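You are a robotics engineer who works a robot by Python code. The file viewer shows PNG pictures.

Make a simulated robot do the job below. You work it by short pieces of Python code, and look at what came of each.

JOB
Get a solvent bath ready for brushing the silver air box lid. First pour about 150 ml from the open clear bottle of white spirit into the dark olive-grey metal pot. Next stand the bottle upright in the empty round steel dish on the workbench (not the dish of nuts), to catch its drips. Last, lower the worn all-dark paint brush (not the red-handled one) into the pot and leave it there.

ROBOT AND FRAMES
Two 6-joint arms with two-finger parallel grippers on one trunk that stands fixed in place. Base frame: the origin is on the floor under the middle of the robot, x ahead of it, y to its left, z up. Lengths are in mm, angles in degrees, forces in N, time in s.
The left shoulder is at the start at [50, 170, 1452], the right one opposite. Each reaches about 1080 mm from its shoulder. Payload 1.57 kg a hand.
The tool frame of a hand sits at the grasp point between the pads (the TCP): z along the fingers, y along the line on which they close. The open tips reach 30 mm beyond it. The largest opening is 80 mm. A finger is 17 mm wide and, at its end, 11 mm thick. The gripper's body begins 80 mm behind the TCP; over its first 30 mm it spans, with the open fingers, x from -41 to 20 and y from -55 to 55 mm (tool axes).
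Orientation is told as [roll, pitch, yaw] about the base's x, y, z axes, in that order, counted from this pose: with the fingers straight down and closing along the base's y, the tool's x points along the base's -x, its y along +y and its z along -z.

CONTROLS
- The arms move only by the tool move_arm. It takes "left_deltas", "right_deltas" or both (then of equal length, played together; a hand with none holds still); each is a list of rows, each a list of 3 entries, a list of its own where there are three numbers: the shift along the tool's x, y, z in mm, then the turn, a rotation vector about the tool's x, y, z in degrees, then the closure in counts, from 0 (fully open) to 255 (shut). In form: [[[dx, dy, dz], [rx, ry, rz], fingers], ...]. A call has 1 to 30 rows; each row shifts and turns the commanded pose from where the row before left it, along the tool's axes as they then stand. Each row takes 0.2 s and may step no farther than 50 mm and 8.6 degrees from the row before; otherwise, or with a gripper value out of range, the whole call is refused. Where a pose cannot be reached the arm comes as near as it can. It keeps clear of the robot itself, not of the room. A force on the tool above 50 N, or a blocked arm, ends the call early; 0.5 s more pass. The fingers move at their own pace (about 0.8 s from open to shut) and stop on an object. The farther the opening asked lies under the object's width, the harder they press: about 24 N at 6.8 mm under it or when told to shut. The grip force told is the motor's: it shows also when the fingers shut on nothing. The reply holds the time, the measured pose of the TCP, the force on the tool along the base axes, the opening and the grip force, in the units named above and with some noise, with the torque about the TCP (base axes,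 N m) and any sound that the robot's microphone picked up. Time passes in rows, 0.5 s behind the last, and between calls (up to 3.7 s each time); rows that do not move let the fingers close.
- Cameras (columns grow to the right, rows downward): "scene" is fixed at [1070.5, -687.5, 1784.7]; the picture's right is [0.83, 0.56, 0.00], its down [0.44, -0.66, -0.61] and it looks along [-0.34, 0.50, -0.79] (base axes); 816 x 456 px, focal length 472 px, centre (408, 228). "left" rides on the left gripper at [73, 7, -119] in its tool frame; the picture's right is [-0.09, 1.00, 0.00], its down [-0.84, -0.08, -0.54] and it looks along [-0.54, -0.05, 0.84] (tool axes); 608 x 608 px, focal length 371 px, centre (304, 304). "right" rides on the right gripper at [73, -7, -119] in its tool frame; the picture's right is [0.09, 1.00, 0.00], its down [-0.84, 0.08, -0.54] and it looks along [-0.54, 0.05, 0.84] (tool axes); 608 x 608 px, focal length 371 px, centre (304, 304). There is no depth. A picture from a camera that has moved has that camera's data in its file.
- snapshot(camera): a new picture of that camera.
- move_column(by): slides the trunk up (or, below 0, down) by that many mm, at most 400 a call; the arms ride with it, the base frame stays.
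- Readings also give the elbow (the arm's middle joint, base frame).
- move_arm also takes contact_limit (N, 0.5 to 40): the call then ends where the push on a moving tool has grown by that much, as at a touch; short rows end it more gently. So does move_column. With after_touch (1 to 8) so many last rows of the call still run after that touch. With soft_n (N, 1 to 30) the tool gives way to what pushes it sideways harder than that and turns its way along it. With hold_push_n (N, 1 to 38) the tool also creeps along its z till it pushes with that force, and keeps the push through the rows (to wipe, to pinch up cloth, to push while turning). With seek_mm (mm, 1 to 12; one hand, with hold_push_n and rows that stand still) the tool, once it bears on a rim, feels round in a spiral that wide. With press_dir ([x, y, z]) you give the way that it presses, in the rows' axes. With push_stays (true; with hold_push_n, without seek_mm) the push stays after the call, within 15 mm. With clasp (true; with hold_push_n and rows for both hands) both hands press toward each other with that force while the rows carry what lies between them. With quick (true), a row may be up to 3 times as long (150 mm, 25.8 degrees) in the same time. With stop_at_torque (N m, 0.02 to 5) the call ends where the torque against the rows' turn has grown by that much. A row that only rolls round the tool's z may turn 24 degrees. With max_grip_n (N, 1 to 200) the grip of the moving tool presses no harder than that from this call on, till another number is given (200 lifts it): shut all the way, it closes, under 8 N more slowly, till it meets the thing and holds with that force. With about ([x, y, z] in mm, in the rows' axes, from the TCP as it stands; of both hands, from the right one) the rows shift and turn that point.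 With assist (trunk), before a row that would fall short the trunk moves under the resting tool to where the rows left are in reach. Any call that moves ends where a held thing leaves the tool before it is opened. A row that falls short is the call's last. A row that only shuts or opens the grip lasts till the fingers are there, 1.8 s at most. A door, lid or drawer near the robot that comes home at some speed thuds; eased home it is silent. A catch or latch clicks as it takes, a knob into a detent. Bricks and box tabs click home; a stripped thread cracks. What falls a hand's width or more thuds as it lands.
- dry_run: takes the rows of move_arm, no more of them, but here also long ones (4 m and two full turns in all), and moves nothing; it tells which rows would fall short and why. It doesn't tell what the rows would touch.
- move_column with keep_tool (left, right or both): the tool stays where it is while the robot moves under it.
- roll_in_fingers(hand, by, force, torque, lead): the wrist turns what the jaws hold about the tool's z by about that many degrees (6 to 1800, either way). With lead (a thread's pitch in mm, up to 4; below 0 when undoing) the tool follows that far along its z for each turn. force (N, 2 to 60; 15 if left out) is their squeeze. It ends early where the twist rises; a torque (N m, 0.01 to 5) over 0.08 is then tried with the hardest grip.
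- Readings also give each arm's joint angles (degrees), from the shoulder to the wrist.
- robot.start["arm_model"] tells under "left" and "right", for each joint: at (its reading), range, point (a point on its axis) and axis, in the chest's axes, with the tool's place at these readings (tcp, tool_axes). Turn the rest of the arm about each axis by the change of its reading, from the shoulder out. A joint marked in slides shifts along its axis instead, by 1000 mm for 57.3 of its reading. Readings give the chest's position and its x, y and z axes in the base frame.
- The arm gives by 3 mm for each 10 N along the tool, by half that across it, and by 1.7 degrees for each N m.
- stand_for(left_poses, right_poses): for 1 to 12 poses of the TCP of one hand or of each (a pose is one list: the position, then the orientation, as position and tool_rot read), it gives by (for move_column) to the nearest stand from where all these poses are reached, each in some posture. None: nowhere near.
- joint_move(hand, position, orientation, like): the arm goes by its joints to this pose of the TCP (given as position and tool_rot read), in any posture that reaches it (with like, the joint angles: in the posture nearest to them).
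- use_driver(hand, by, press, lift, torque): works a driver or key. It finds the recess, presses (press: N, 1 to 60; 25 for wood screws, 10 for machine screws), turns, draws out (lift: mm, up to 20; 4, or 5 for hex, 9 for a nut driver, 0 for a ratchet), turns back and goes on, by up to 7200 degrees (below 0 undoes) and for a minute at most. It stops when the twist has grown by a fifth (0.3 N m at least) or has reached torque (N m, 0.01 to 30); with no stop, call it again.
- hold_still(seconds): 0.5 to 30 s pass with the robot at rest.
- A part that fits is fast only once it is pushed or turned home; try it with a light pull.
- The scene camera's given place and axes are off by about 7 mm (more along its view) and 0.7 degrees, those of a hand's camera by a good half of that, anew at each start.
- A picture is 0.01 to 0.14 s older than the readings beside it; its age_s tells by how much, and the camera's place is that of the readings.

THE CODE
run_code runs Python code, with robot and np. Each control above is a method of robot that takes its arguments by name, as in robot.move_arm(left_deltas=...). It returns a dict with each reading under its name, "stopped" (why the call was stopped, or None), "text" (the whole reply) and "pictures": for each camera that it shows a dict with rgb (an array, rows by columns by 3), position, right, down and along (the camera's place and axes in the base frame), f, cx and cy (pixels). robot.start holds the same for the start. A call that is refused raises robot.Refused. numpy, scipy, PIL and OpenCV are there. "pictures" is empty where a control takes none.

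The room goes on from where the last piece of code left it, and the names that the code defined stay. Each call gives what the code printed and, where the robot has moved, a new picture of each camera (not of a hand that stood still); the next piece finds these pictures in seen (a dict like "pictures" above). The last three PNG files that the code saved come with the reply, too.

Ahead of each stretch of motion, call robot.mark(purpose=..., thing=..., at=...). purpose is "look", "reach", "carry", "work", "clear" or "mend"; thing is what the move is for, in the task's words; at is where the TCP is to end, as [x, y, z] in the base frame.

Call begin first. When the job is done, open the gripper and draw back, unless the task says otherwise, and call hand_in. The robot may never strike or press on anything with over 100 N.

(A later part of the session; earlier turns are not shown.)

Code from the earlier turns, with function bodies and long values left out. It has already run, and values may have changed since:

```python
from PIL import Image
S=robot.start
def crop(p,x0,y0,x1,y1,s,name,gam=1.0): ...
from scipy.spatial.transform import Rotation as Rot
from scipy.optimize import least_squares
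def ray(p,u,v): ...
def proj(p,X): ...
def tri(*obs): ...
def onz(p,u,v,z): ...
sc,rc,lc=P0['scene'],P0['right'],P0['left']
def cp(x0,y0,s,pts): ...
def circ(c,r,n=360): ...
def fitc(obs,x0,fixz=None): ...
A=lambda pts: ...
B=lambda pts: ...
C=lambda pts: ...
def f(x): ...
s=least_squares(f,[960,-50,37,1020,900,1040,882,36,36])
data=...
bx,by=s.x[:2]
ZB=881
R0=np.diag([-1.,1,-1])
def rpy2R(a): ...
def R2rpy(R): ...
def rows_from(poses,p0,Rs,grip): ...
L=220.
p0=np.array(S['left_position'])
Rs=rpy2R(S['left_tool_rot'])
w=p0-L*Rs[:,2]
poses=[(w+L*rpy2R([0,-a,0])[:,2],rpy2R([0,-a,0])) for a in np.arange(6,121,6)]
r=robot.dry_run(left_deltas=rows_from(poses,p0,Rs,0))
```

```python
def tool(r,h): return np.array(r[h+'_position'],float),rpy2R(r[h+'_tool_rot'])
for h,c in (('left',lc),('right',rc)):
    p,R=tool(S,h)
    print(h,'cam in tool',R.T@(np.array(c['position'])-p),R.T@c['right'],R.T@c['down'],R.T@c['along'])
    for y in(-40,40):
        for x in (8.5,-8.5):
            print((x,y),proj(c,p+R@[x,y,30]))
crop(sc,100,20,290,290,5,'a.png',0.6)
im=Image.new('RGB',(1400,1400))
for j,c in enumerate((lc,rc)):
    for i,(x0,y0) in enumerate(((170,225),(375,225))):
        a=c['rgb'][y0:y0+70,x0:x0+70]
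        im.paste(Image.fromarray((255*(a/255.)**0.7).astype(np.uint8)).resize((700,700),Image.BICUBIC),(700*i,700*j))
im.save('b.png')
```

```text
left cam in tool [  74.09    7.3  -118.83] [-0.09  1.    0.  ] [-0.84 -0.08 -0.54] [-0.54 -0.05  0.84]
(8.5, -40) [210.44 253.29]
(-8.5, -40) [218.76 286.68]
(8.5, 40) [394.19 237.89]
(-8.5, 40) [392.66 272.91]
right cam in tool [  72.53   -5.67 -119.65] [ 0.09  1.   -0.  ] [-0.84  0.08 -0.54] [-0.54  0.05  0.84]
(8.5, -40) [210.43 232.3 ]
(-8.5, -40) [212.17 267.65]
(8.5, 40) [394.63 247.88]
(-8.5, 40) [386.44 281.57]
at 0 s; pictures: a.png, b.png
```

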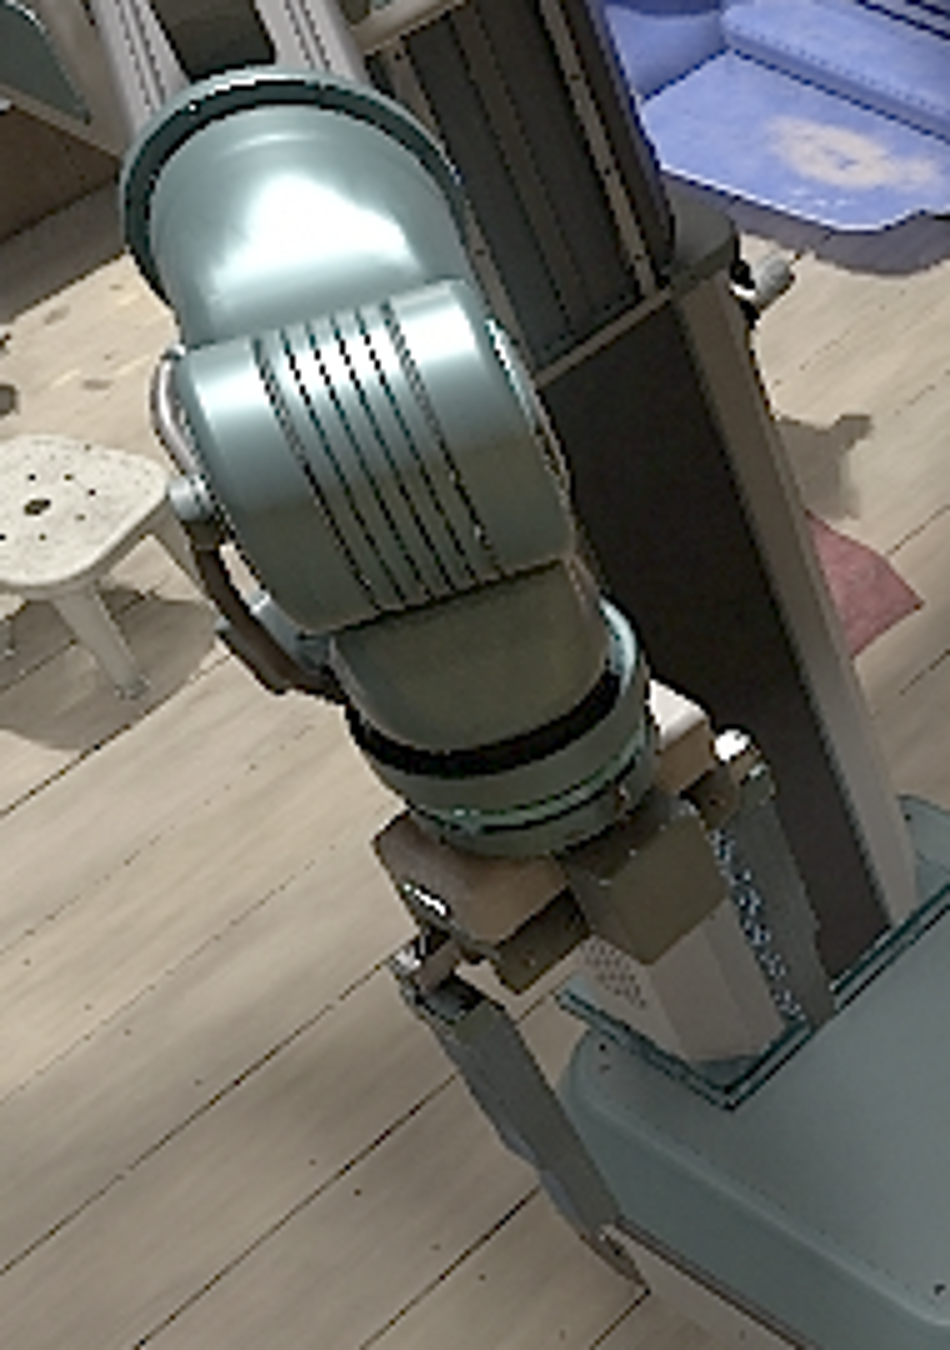

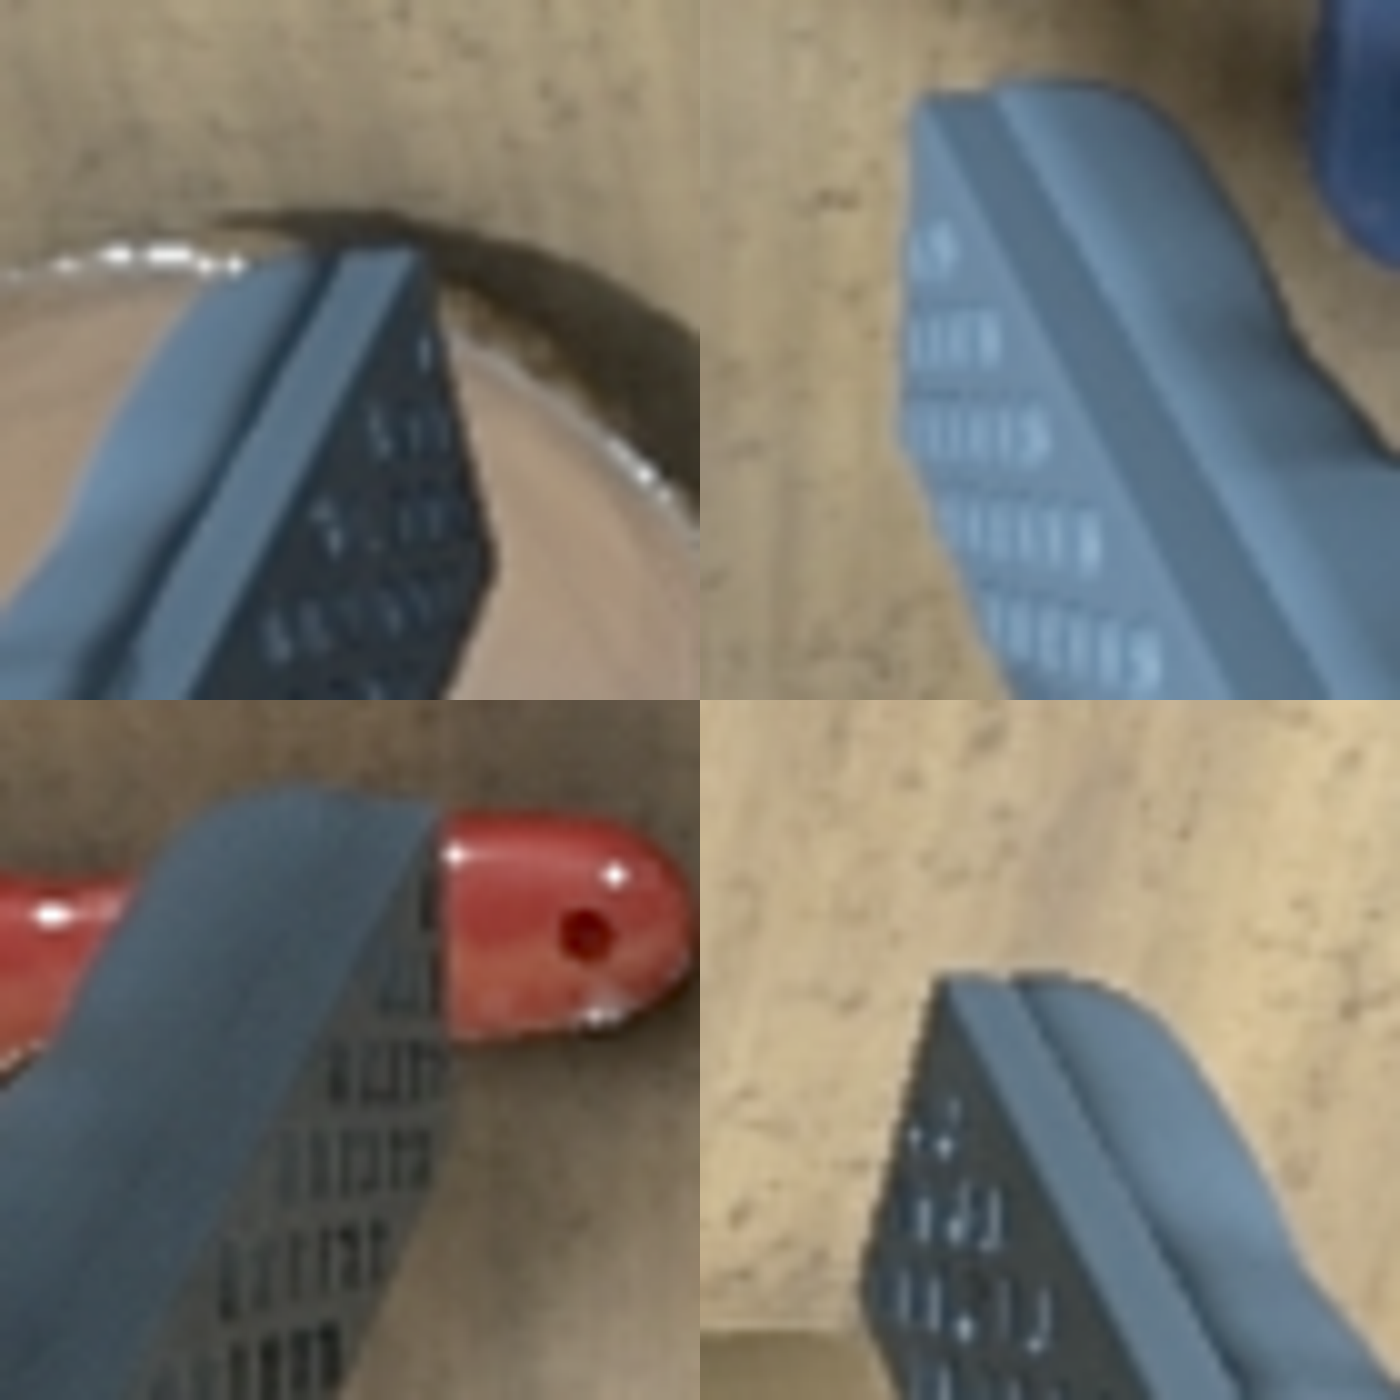

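```python
for i in range(6):
    r=robot.hold_still(seconds=3)
    print(r['time'],r['left_force'],r['left_wrist_torque'],r['right_force'],r['left_position'],r['left_tool_rot'],r['chest position'])
print(r['text'])
for i in range(3):
    q=robot.snapshot(camera='left');print(q['pictures']['left']['position'],q['pictures']['left']['along'],q.keys())
```

```text
3.0 [-0.3, -0.4, -0.9] [0.01, 0.04, 0.06] [-0.2, 0.9, 0.4] [642.5, 122.6, 1230.2] [0.1, 0.0, 0.0] [2.2, -0.9, 1450.5]
6.0 [-0.7, -0.1, 0.5] [0.03, -0.02, -0.02] [0.5, 0.0, 0.3] [642.4, 122.6, 1230.2] [0.1, 0.0, 0.0] [2.2, -0.9, 1450.5]
9.0 [0.3, -0.4, 0.6] [0.03, 0.0, -0.01] [-0.4, 0.0, 0.1] [642.5, 122.6, 1230.2] [0.1, 0.0, 0.0] [2.2, -0.9, 1450.5]
12.0 [-0.5, 0.2, -0.4] [0.0, 0.03, 0.01] [-0.2, 0.5, 0.7] [642.4, 122.6, 1230.2] [0.1, 0.0, 0.0] [2.2, -0.9, 1450.5]
15.0 [-0.5, 0.2, -0.1] [0.05, 0.0, -0.03] [-0.7, 0.4, 0.2] [642.4, 122.6, 1230.2] [0.1, 0.0, 0.0] [2.2, -0.9, 1450.5]
18.0 [-0.4, -0.4, -0.6] [0.01, -0.02, 0.01] [-0.3, 0.5, 0.1] [642.4, 122.6, 1230.2] [0.1, 0.0, 0.0] [2.2, -0.9, 1450.5]
time: 18.0
left_position: [642.4, 122.6, 1230.2]
left_tool_rot: [0.1, 0.0, 0.0]
left_force: [-0.4, -0.4, -0.6]
left_mean force: [0.05, 0.02, -0.01]
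left_wrist_torque: [0.01, -0.02, 0.01]
left_finger_gap: 80.0
left_grasp_force: 0.0
left_joint angles: [-4.5, 0.0, 5.2, 5.8, 0.0, -89.9, 4.5]
left_elbow: [543.0, 131.0, 1454.0]
right_position: [619.8, -481.0, 1229.7]
right_tool_rot: [0.1, 0.2, 0.1]
right_force: [-0.3, 0.5, 0.1]
right_mean force: [0.17, 0.07, 0.17]
right_wrist_torque: [-0.01, -0.02, -0.03]
right_finger_gap: 80.0
right_grasp_force: 0.0
right_joint angles: [28.7, 0.0, 6.3, 8.0, 0.0, -90.1, -28.7]
right_elbow: [531.3, -429.3, 1449.8]
trunk travel left (down, up): [-957.0, 13.0]
chest position: [2.2, -0.9, 1450.5]
chest axes: [[1.0, 0.0, -0.0013], [0.0, 1.0, 0.0005], [0.0013, -0.0005, 1.0]]
[ 568.2  129.8 1349. ] [ 0.54 -0.05 -0.84] dict_keys(['stopped', 'text', 'taken', 'pictures'])
[ 568.2  129.8 1349. ] [ 0.54 -0.05 -0.84] dict_keys(['stopped', 'text', 'taken', 'pictures'])
[ 568.2  129.8 1349. ] [ 0.54 -0.05 -0.84] dict_keys(['stopped', 'text', 'taken', 'pictures'])
at 18 s; pictures: scene
```

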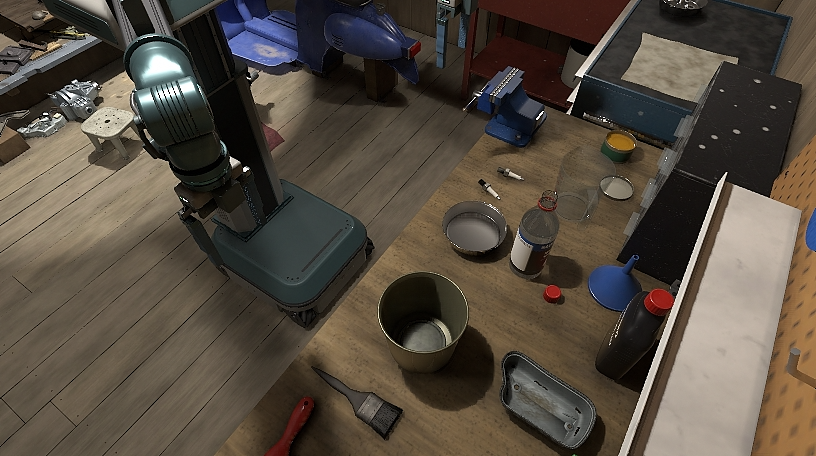

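```python
base=[]
for i in range(2):
    r=robot.hold_still(seconds=10); base.append(r['left_mean force']);print(r['time'],r['left_mean force'],r['right_mean force'])
last=r
SH={'left':np.array([50.4,169.8]),'right':np.array([50.4,-170.2])}
def Rz(a): return Rot.from_euler('z',a,degrees=True).as_matrix()
def Rhand(az,phi,roll=0):
    # az: heading of the fingers; phi: dip below level; roll about the tool's z
    return Rz(az)@rpy2R([0,-(90-phi),0])@Rz(roll)
def ease(n):
    t=np.arange(1,n+1)/n; return t*t*(3-2*t)
def ramp(n,k=0.25):
    t=(np.arange(n)+0.5)/n; v=np.minimum(1,np.minimum(t,1-t)/k); return np.cumsum(v)/v.sum()
def slerp(Ra,Rb,s): return Ra@Rot.from_rotvec(s*Rot.from_matrix(Ra.T@Rb).as_rotvec()).as_matrix()
def chk(rows): return len(rows),round(max(np.linalg.norm(a[0]) for a in rows),1),round(max(np.linalg.norm(a[1]) for a in rows),2)
BOT=np.array([965.,-55.]);AZ=-14.;PHI=25.
Rg=Rhand(AZ,PHI);u=np.array([np.cos(np.radians(AZ)),np.sin(np.radians(AZ)),0])
p0,Rs=tool(last,'left');w0=p0-L*Rs[:,2]
pre=np.r_[BOT,0]-105*u
w1=pre-L*Rg[:,2];w1[2]=w0[2]
print(w0,w1)
poses=[]
for s in ramp(13):
    Q=slerp(Rs,Rg,s);poses.append((w0+(w1-w0)*s+L*Q[:,2],Q))
rows1=rows_from(poses,p0,Rs,0);print(chk(rows1),poses[-1][0])
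print(robot.dry_run(left_deltas=rows1)['text'])
```

```text
28.0 [-0.04, 0.01, 0.03] [0.04, 0.02, -0.06]
38.0 [0.01, -0.01, 0.01] [-0.03, -0.01, 0.0]
[ 642.4   122.22 1450.2 ] [ 669.65   18.64 1450.2 ]
(13, np.float64(31.7), np.float64(6.79)) [ 863.12  -29.6  1357.22]
every row is in reach
at 38 s; pictures: scene
```

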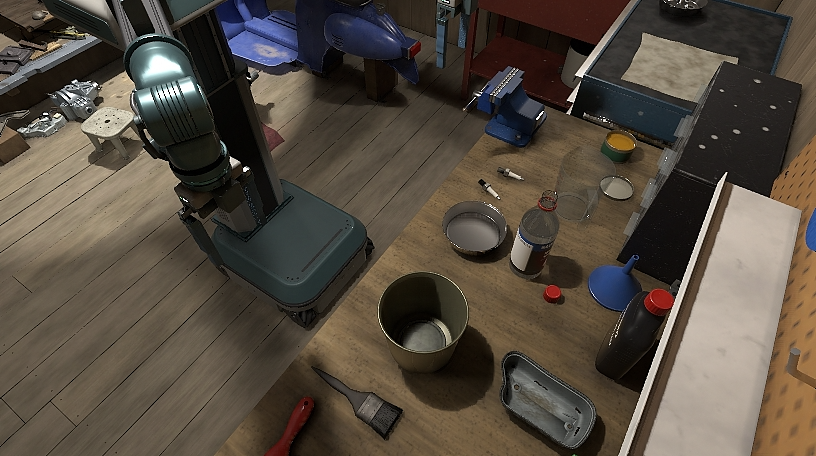

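```python
def show(r,h):
    print('t',r['time'],'stop',r['stopped'],'pos',r[h+'_position'],'rot',r[h+'_tool_rot'],'F',r[h+'_force'],r.get(h+'_mean force'),'T',r[h+'_wrist_torque'],'gap',r[h+'_finger_gap'],r[h+'_grasp_force'],'J',r[h+'_joint angles'],'chest',r['chest position'][2],[ (k,r[k]) for k in r if 'sound' in k or 'heard' in k])
robot.mark(purpose='reach',thing='open clear bottle of white spirit',at=[965,-55,990])
r=robot.move_arm(left_deltas=rows1);show(r,'left');r_hi=r
print(r['pictures'].keys())
cmdL=(poses[-1][0].copy(),poses[-1][1].copy())
r=robot.move_column(by=-367);show(r,'left');show(r,'right');last=r
cmdL[0][2]-=367
```

```text
t 41.6 stop None pos [861.3, -27.3, 1357.4] rot [-0.3, -65.0, -14.0] F [-0.7, 0.0, 0.1] None T [0.01, 0.01, -0.02] gap 80.0 0.0 J [-13.5, 0.0, 6.4, 7.0, 1.8, -24.8, -1.9] chest 1450.8 []
dict_keys([])
t 46.1 stop None pos [861.6, -27.3, 991.3] rot [-0.1, -65.1, -14.1] F [-0.3, 0.6, 0.2] None T [0.0, -0.01, -0.01] gap 80.0 0.0 J [-13.4, 0.0, 6.4, 7.0, 1.9, -24.7, -2.0] chest 1083.8 []
t 46.1 stop None pos [620.9, -480.4, 862.4] rot [0.1, 0.2, 0.1] F [-0.7, -0.1, -0.1] None T [-0.02, 0.0, 0.0] gap 80.0 0.0 J [28.6, 0.0, 6.3, 8.0, 0.0, -90.0, -28.6] chest 1083.8 []
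at 46 s; pictures: scene, right, left
```

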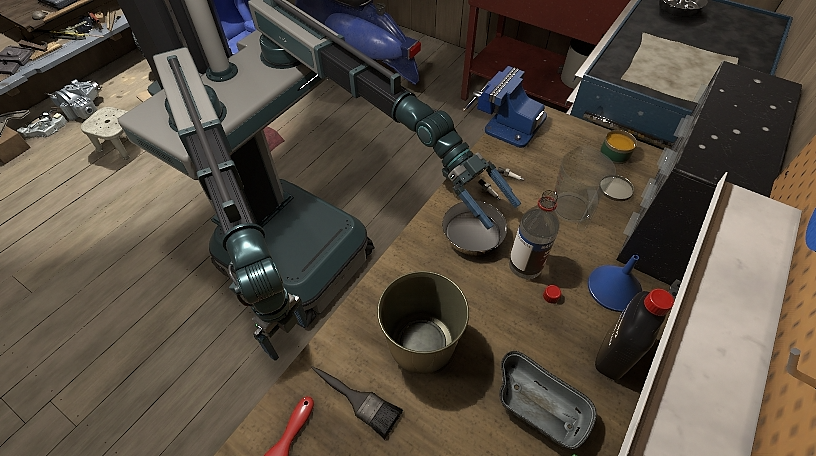

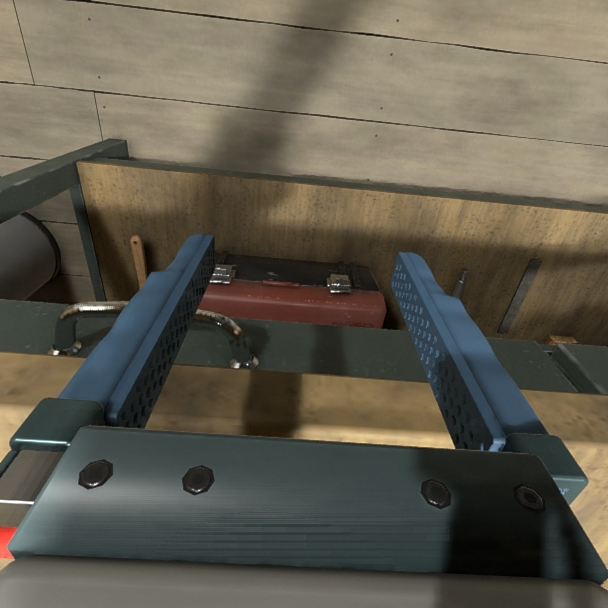

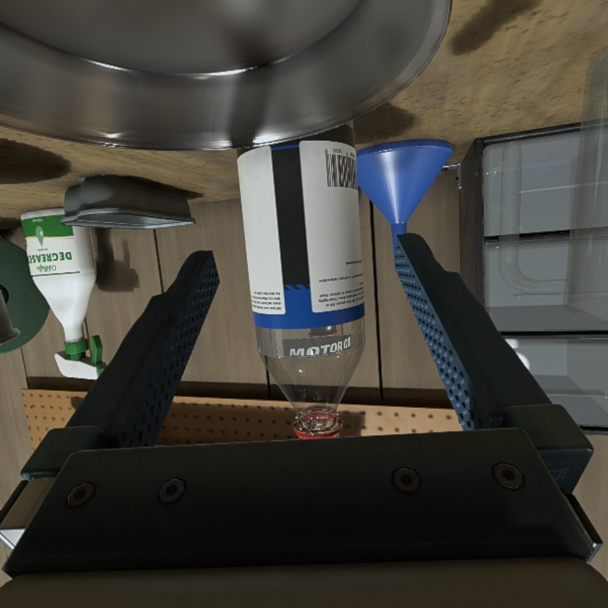

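```python
P1=dict(seen);l1=P1['left']
print({a:(np.round(b,4).tolist()) for a,b in l1.items() if a!='rgb'})
p,R=tool(last,'left');print(R.T@(np.array(l1['position'])-p))
crop(l1,220,110,390,300,7,'a.png',0.7)
crop(l1,235,290,385,445,8,'b.png',0.7)
g=l1['rgb'].astype(float).mean(2)
for v in (160,180,200,220,240,260,280,300):
    a=g[v];d=np.diff(a)
    i=230+np.argmax(d[230:262]);j=350+np.argmin(d[350:372])
    sub=lambda i:(np.arange(i-1,i+2)+1)@np.abs(d[i-1:i+2])/np.abs(d[i-1:i+2]).sum()
    print(v,round(sub(i),2),round(sub(j),2),round(d[i]),round(d[j]))
```

```text
{'position': [729.1, 14.5, 975.2], 'right': [0.2834, 0.9553, 0.0836], 'down': [-0.1545, -0.0406, 0.9872], 'along': [0.9465, -0.2926, 0.1361], 'f': 371.0, 'cx': 304.0, 'cy': 304.0, 'age_s': 0.041}
[  73.      8.05 -119.03]
160 237.05 351.88 64 -25
180 239.07 352.67 65 -35
200 240.94 369.07 82 -40
220 243.02 370.44 72 -47
240 245.17 371.42 64 -39
260 247.13 372.51 69 -31
280 249.15 362.68 63 -5
300 251.86 351.96 33 -31
at 46 s; pictures: a.png, b.png
```

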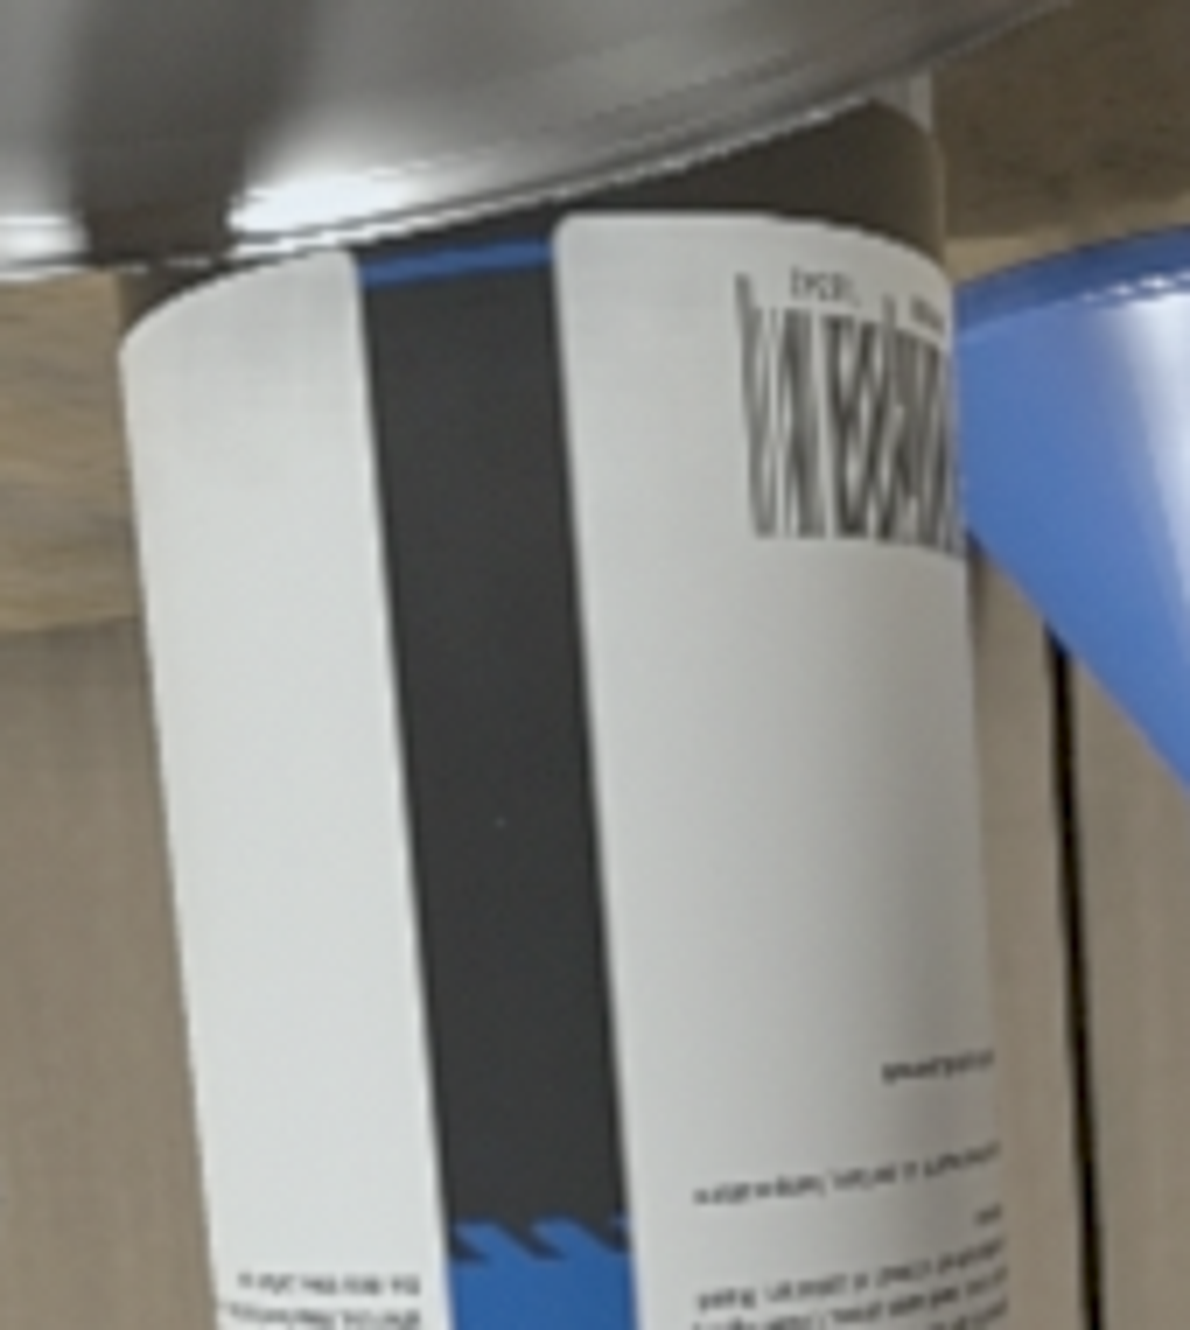

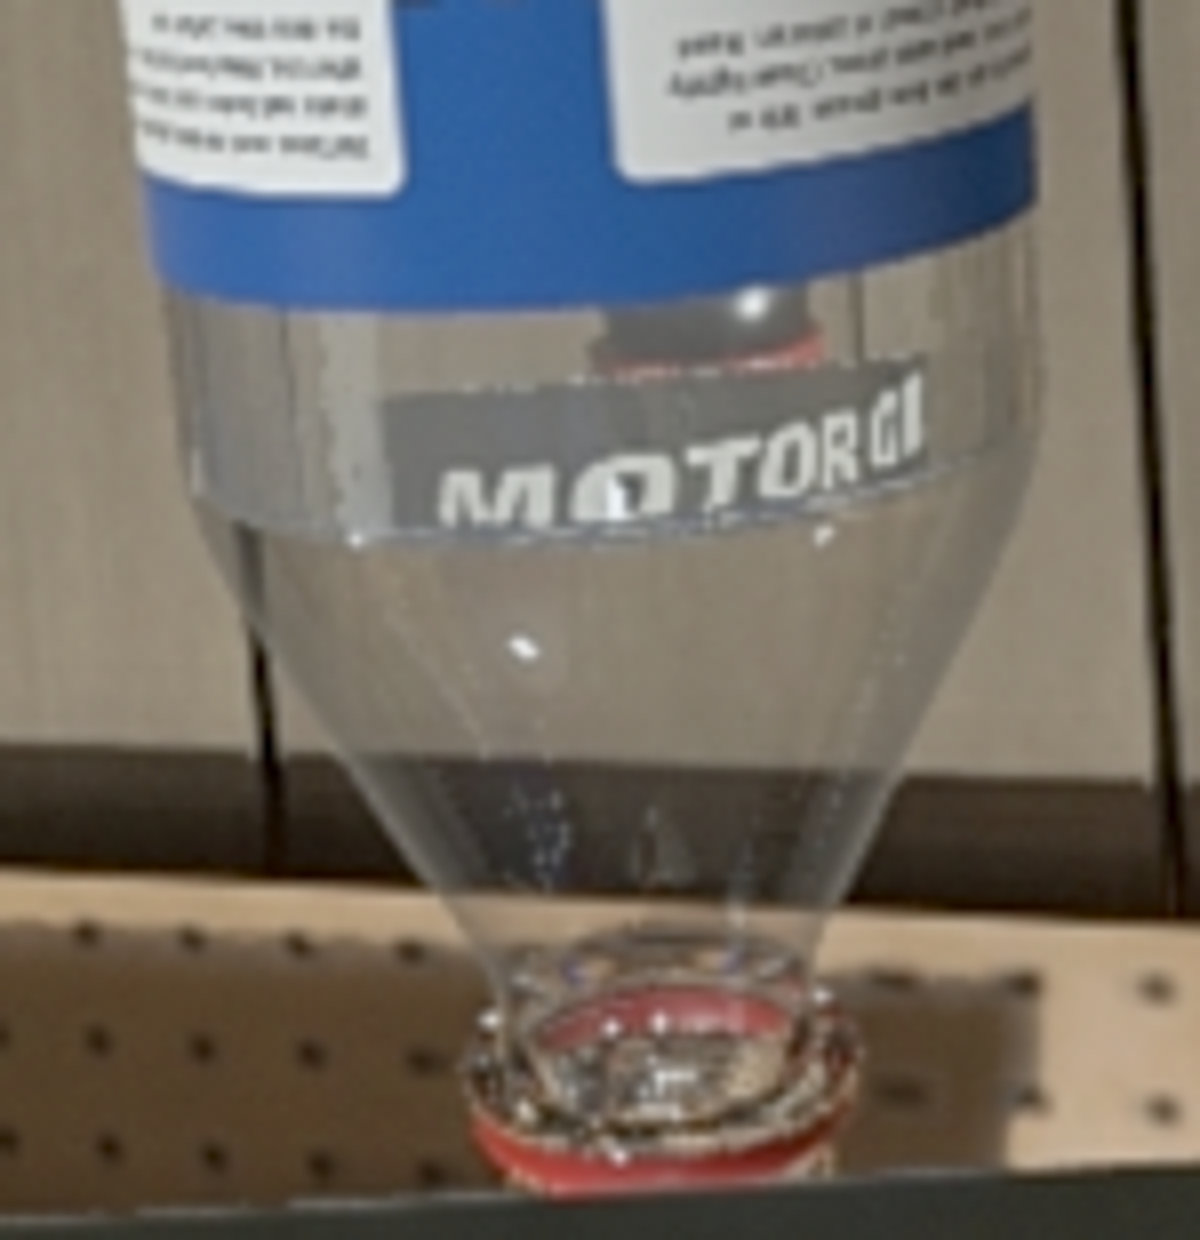

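```python
D=lambda pts:cp(220,110,7,pts);E=lambda pts:cp(235,290,8,pts)
Lft=[(237.05,160.5),(239.07,180.5),(240.94,200.5),(243.02,220.5),(245.17,240.5),(247.13,260.5),(249.15,280.5)]
Rgt=D([(944,240),(957,400),(970,600),(985,850),(1006,1250)])+E([(1036,150)])
def az(p,u,v):
    o,d=ray(p,u,v);return np.degrees(np.arctan2(d[1],d[0]))
aL=np.array([az(l1,*q) for q in Lft]);aR=np.array([az(l1,*q) for q in Rgt]);print(aL,aR,aL.mean(),aR.mean())
ac=(aL.mean()+aR.mean())/2;ha=(aR.mean()-aL.mean())/2;print(ac,ha)
o=np.array(l1['position'])
for dist in (240,243,246,249):print(dist,o[:2]+dist*np.array([np.cos(np.radians(ac)),np.sin(np.radians(ac))]),dist*np.sin(np.radians(ha)))
# white-panel corners seen from both left views
for n,a,b in [('c1',D([(555,215)])[0],B([(650,238)])[0]),('c2',D([(352,250)])[0],B([(548,236)])[0]),('c3',E([(620,187)])[0],B([(497,720)])[0]),('c4',E([(408,197)])[0],B([(380,715)])[0])]:
    print(n,tri((l1,*a),(lc,*b)))
def onaxis(p,u,v,c):
    o,d=ray(p,u,v);t=((c-o[:2])@d[:2])/(d[:2]@d[:2]);X=o+t*d
    return round(X[2],1),round(float(np.linalg.norm(X[:2]-c)),1)
c=o[:2]+246*np.array([np.cos(np.radians(ac)),np.sin(np.radians(ac))])
for q in E([(165,290),(190,490),(235,600),(330,750),(410,865),(470,960),(500,1020),(462,1080),(1040,300),(1040,440),(990,590),(900,770),(845,900),(812,975),(862,1050)]):print(onaxis(l1,*q,c))
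```

```text
[-25.19 -25.2  -25.23 -25.23 -25.22 -25.24 -25.25] [-7.8  -7.74 -7.73 -7.74 -7.82 -7.89] -25.22462395830872 -7.787688888575308
-16.506156423442015 8.718467534866706
240 [959.21 -53.69] 36.37906152730027
243 [962.09 -54.54] 36.833799796391524
246 [964.96 -55.39] 37.288538065482776
249 [967.84 -56.25] 37.743276334574034
c1 (array([924.41, -39.51, 917.16]), [1.4, 1.4])
c2 (array([921.79, -54.61, 917.94]), [1.5, 1.5])
c3 (array([ 928.15,  -41.5 , 1009.18]), [1.0, 1.0])
c4 (array([ 925.92,  -56.63, 1009.01]), [0.9, 0.9])
(np.float64(1020.4), 36.3)
(np.float64(1037.4), 35.9)
(np.float64(1047.4), 33.2)
(np.float64(1061.7), 26.5)
(np.float64(1073.0), 20.6)
(np.float64(1082.2), 16.2)
(np.float64(1088.0), 14.1)
(np.float64(1093.0), 17.9)
(np.float64(1027.2), 36.4)
(np.float64(1039.1), 35.7)
(np.float64(1052.1), 30.8)
(np.float64(1067.9), 22.2)
(np.float64(1079.5), 16.7)
(np.float64(1086.2), 13.3)
(np.float64(1093.2), 17.2)
at 46 s; pictures: none, as the robot has not moved
```

```python
def cam_axes(c): 
    M=np.array([c['right'],c['down'],c['along']]).T;U,_,Vt=np.linalg.svd(M);return U@Vt
MOUNT={}
for h,c,sg in (('left',lc,1),('right',rc,-1)):
    t=np.array([73,7*sg,-119.]); 
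    MOUNT[h]=(t,None)
# mount rotation: mean over the poses seen so far
Ms=[rpy2R(rr['left_tool_rot']).T@cam_axes(c) for rr,c in ((S,lc),(last,l1))]
print(Ms[0].round(4).tolist(),Ms[1].round(4).tolist())
MOUNT['left']=(MOUNT['left'][0],Rot.from_matrix(Ms).mean().as_matrix())
Ms=[rpy2R(rr['right_tool_rot']).T@cam_axes(c) for rr,c in ((S,rc),(last,P1['right']))]
MOUNT['right']=(MOUNT['right'][0],Rot.from_matrix(Ms).mean().as_matrix())
def cpose(c,h):
    R=cam_axes(c)@MOUNT[h][1].T;return np.array(c['position'])-R@MOUNT[h][0],R
def now(h):
    c=robot.snapshot(camera=h)['pictures'][h];return (*cpose(c,h),c)
p,R=cpose(l1,'left');print(p,R2rpy(R))
BOT=np.array([963.5,-55.0])
tgt=np.r_[BOT,p[2]]-56*u
rows=rows_from([(p+(tgt-p)*s,R) for s in ramp(4,0.4)],p,R,0);print(chk(rows))
r=robot.move_arm(left_deltas=rows);show(r,'left');last=r
p,R,l2=now('left');print(p,tgt,R2rpy(R))
g=l2['rgb'].astype(float).mean(2)
crop(l2,190,130,420,360,6,'a.png',0.7)
```

```text
[[-0.0905, -0.8368, -0.5401], [0.9959, -0.0756, -0.0497], [0.0008, -0.5423, 0.8402]] [[-0.0936, -0.8365, -0.54], [0.9956, -0.0779, -0.0518], [0.0012, -0.5424, 0.8401]]
[861.79 -26.41 991.31] [  0.08 -65.1  -14.31]
(4, np.float64(18.6), np.float64(0.0))
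t 47.2 stop None pos [910.3, -42.3, 990.3] rot [-0.2, -65.1, -14.0] F [-0.4, -0.7, 0.4] None T [-0.01, -0.02, 0.01] gap 80.0 0.0 J [-13.8, 0.0, 7.9, 8.4, 1.2, -24.7, -1.2] chest 1084.2 []
[909.19 -42.78 990.77] [909.16 -41.45 991.31] [ -0.   -65.21 -14.19]
at 47 s; pictures: scene, left, a.png
```

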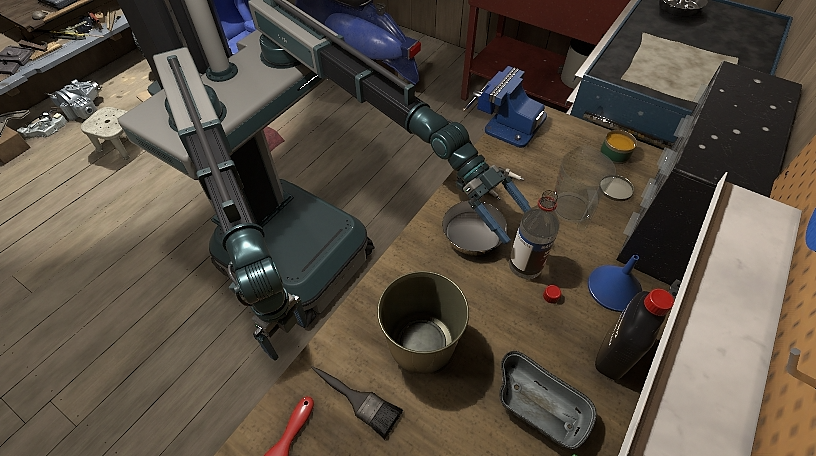

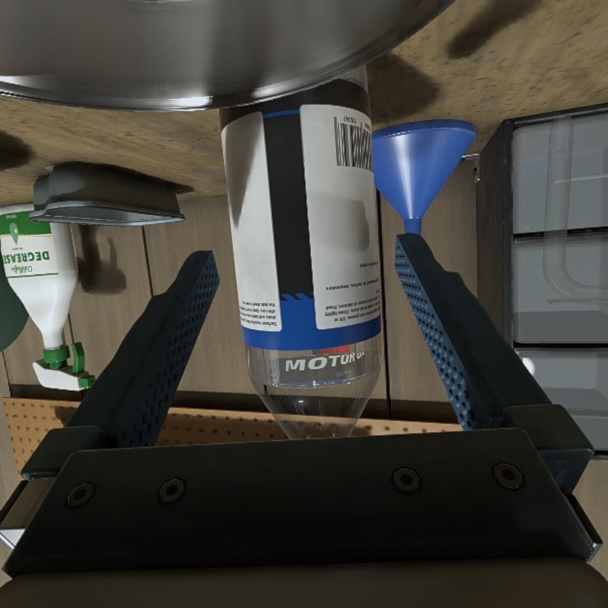

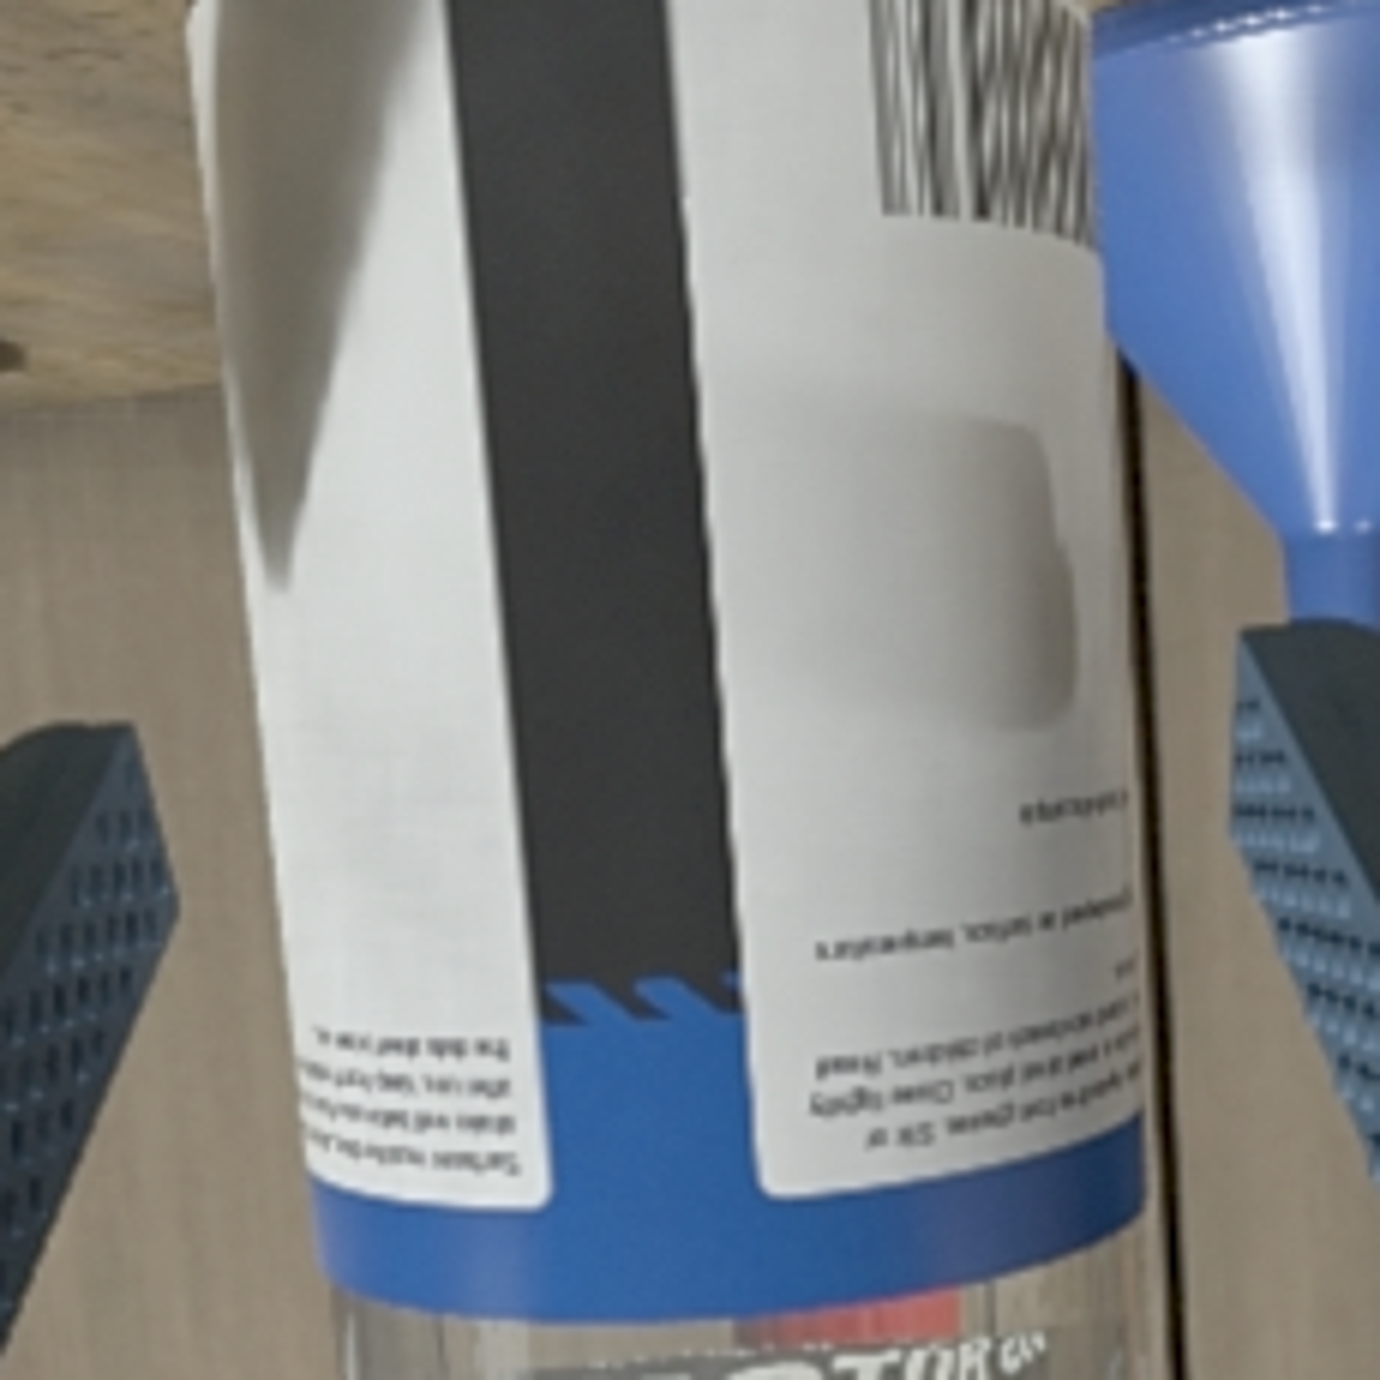

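```python
F=lambda pts:cp(190,130,6,pts)
aL2=np.array([az(l2,*q) for q in F([(190,60),(222,380),(258,700),(287,950),(312,1180)])])
aR2=np.array([az(l2,*q) for q in F([(1093,100),(1110,330),(1128,700),(1138,950),(1144,1150)])]);print(aL2,aR2)
ac2=(aL2.mean()+aR2.mean())/2;ha2=(aR2.mean()-aL2.mean())/2
o1=np.array(l1['position'])[:2];o2=np.array(l2['position'])[:2]
def f(x):
    r=[]
    for o,a,h in ((o1,ac,ha),(o2,ac2,ha2)):
        d=x[:2]-o;r+=[np.degrees(np.arctan2(d[1],d[0]))-a,np.degrees(np.arcsin(x[2]/np.linalg.norm(d)))-h]
    return r
s=least_squares(f,[963,-55,37]);print(s.x,s.fun)
for Rb in (36.5,37,37.5):
    c=o2+Rb/np.sin(np.radians(ha2))*np.array([np.cos(np.radians(ac2)),np.sin(np.radians(ac2))]);print(Rb,c,R.T@(np.r_[c,p[2]]-p))
# dish rim from the close views
crop(l1,0,0,608,200,2.5,'a.png',0.7)
```

```text
[-27.04 -27.1  -27.07 -27.03 -27.02] [-5.33 -5.22 -5.28 -5.38 -5.5 ]
[984.   -61.78  40.53] [-0.15  0.04  0.13 -0.04]
36.5 [962.62 -56.06] [-23.09   0.22  49.98]
37 [965.17 -56.8 ] [-24.2    0.13  52.39]
37.5 [967.72 -57.55] [-25.31   0.04  54.8 ]
at 47 s; pictures: a.png
```

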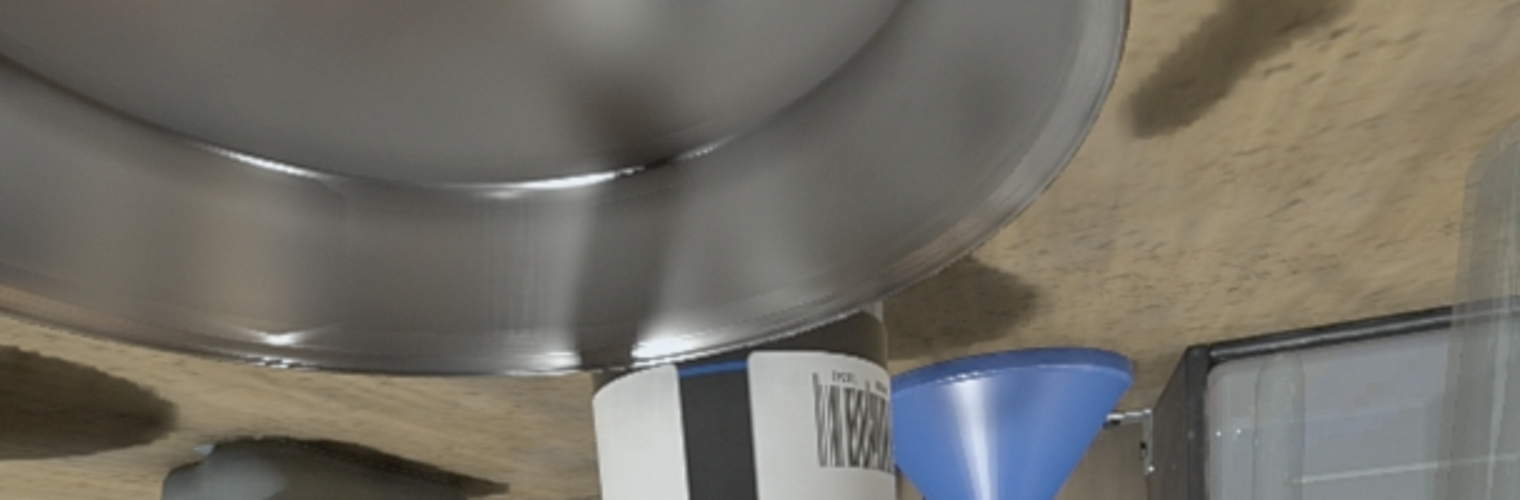

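```python
BOT=np.array([965.,-56.7])
tgt=np.r_[BOT,p[2]]
rows=rows_from([(p+(tgt-p)*s,R) for s in ramp(6,0.3)],p,R,0);print(chk(rows))
r=robot.move_arm(left_deltas=rows,contact_limit=4);show(r,'left');last=r
p,R,l3=now('left');print(p,tgt,R2rpy(R))
```

```text
(6, np.float64(13.6), np.float64(0.0))
t 50.6 stop None pos [965.2, -56.5, 991.3] rot [-0.1, -65.2, -14.0] F [0.4, 0.7, 0.4] None T [0.02, 0.03, 0.02] gap 80.0 0.1 J [-13.8, 0.0, 9.5, 10.0, 1.2, -24.7, -1.2] chest 1084.2 []
[965.99 -56.36 991.15] [965.   -56.7  990.77] [ -0.23 -65.15 -14.02]
at 51 s; pictures: scene, left
```

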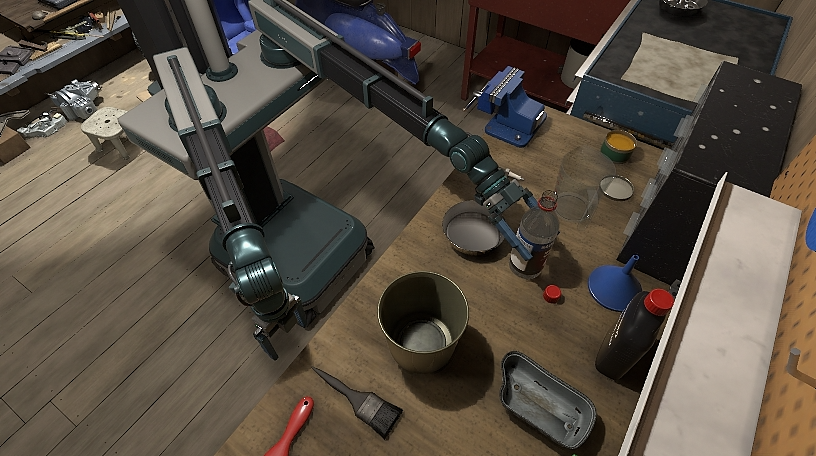

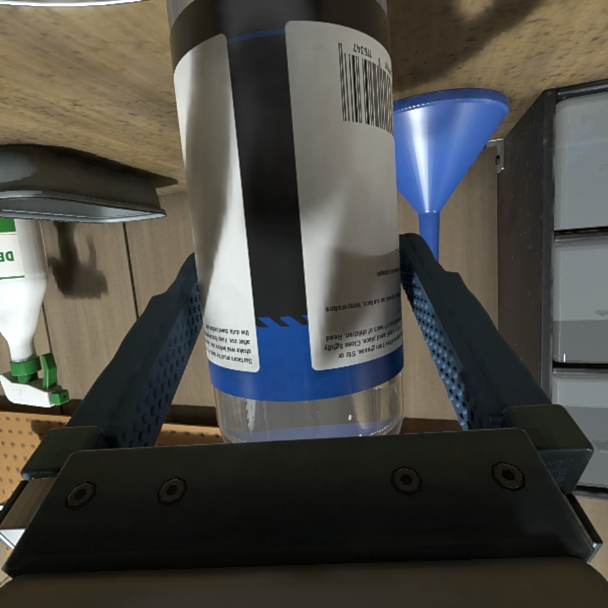

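```python
r=robot.move_arm(left_deltas=[[[0,0,0],[0,0,0],255]],max_grip_n=20);show(r,'left');last=r
print(r['text'][:900])
p,R,l4=now('left');print(p,R2rpy(R))
```

```text
t 51.9 stop None pos [964.8, -56.9, 991.4] rot [0.2, -65.2, -14.0] F [-1.2, -1.6, 0.6] [0.27, -0.47, 0.18] T [0.01, -0.07, 0.03] gap 71.8 18.0 J [-13.9, 0.0, 9.5, 10.0, 0.1, -24.7, -0.1] chest 1084.2 []
time: 51.9
left_position: [964.8, -56.9, 991.4]
left_tool_rot: [0.2, -65.2, -14.0]
left_force: [-1.2, -1.6, 0.6]
left_mean force: [0.27, -0.47, 0.18]
left_wrist_torque: [0.01, -0.07, 0.03]
left_finger_gap: 71.8
left_grasp_force: 18.0
left_joint angles: [-13.9, 0.0, 9.5, 10.0, 0.1, -24.7, -0.1]
left_elbow: [673.4, 16.6, 1084.7]
right_position: [620.4, -480.7, 862.7]
right_tool_rot: [0.1, 0.2, 0.1]
right_force: [-0.9, 0.1, 0.1]
right_mean force: [-0.08, 0.2, -0.18]
right_wrist_torque: [0.02, -0.03, -0.02]
right_finger_gap: 80.0
right_grasp_force: 0.0
right_joint angles: [28.6, 0.0, 6.3, 8.0, 0.0, -90.0, -28.6]
right_elbow: [530.6, -432.6, 1085.8]
left joints allow a turn about the tool's z of: [170.0, -170.0]
trunk travel left (down, up): [-590.0, 380.0]
chest position: [1.9, -1.0, 1084.2]
chest axes: [[1.0, 0.0, -0.0014], [0.0, 1.0, 0.0008], [0.0014, -0.0008, 1.0]]
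[965.25 -58.22 991.19] [  0.19 -65.26 -14.12]
at 52 s; pictures: scene, left
```

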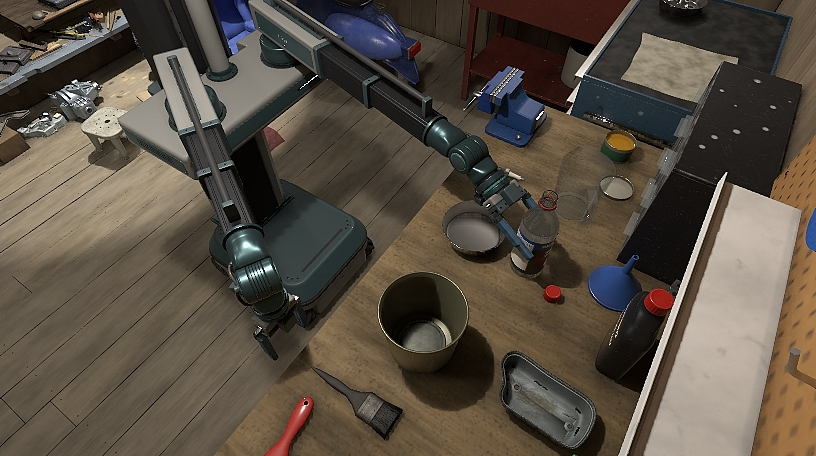

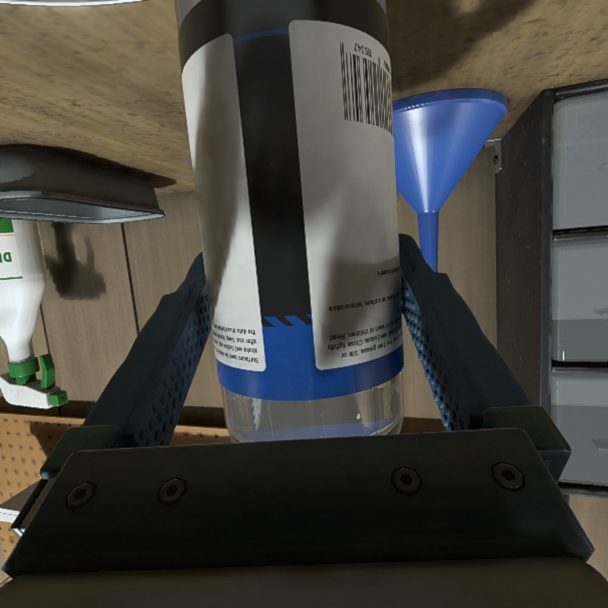

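```python
im=Image.new('RGB',(1500,1320))
for i,c in enumerate((l3,l4)):
    a=c['rgb'][0:440,165:415]
    im.paste(Image.fromarray((255*(a/255.)**0.7).astype(np.uint8)).resize((750,1320),Image.BICUBIC),(750*i,0))
im.save('a.png')
def edges(c,v,rng):
    g=c['rgb'].astype(float).mean(2)[v-1:v+2].mean(0);d=np.abs(np.diff(g));out=[]
    for a,b in rng:
        i=a+np.argmax(d[a:b]);out.append(round(float((np.arange(i-1,i+2)+1)@d[i-1:i+2]/d[i-1:i+2].sum()),1))
    return out
for v in (80,150,220):
    print(v,[edges(c,v,[(165,205),(222,262),(280,312),(388,404)]) for c in (l3,l4)])
crop(seen['scene'],470,170,590,290,9,'b.png',0.8)
```

```text
80 [[173.8, 230.9, 288.9, 392.1], [181.9, 237.0, 292.7, 391.1]]
150 [[182.1, 238.1, 294.6, 395.1], [190.2, 244.2, 298.5, 394.3]]
220 [[192.2, 245.1, 300.1, 398.0], [199.3, 251.2, 304.0, 397.7]]
at 52 s; pictures: a.png, b.png
```

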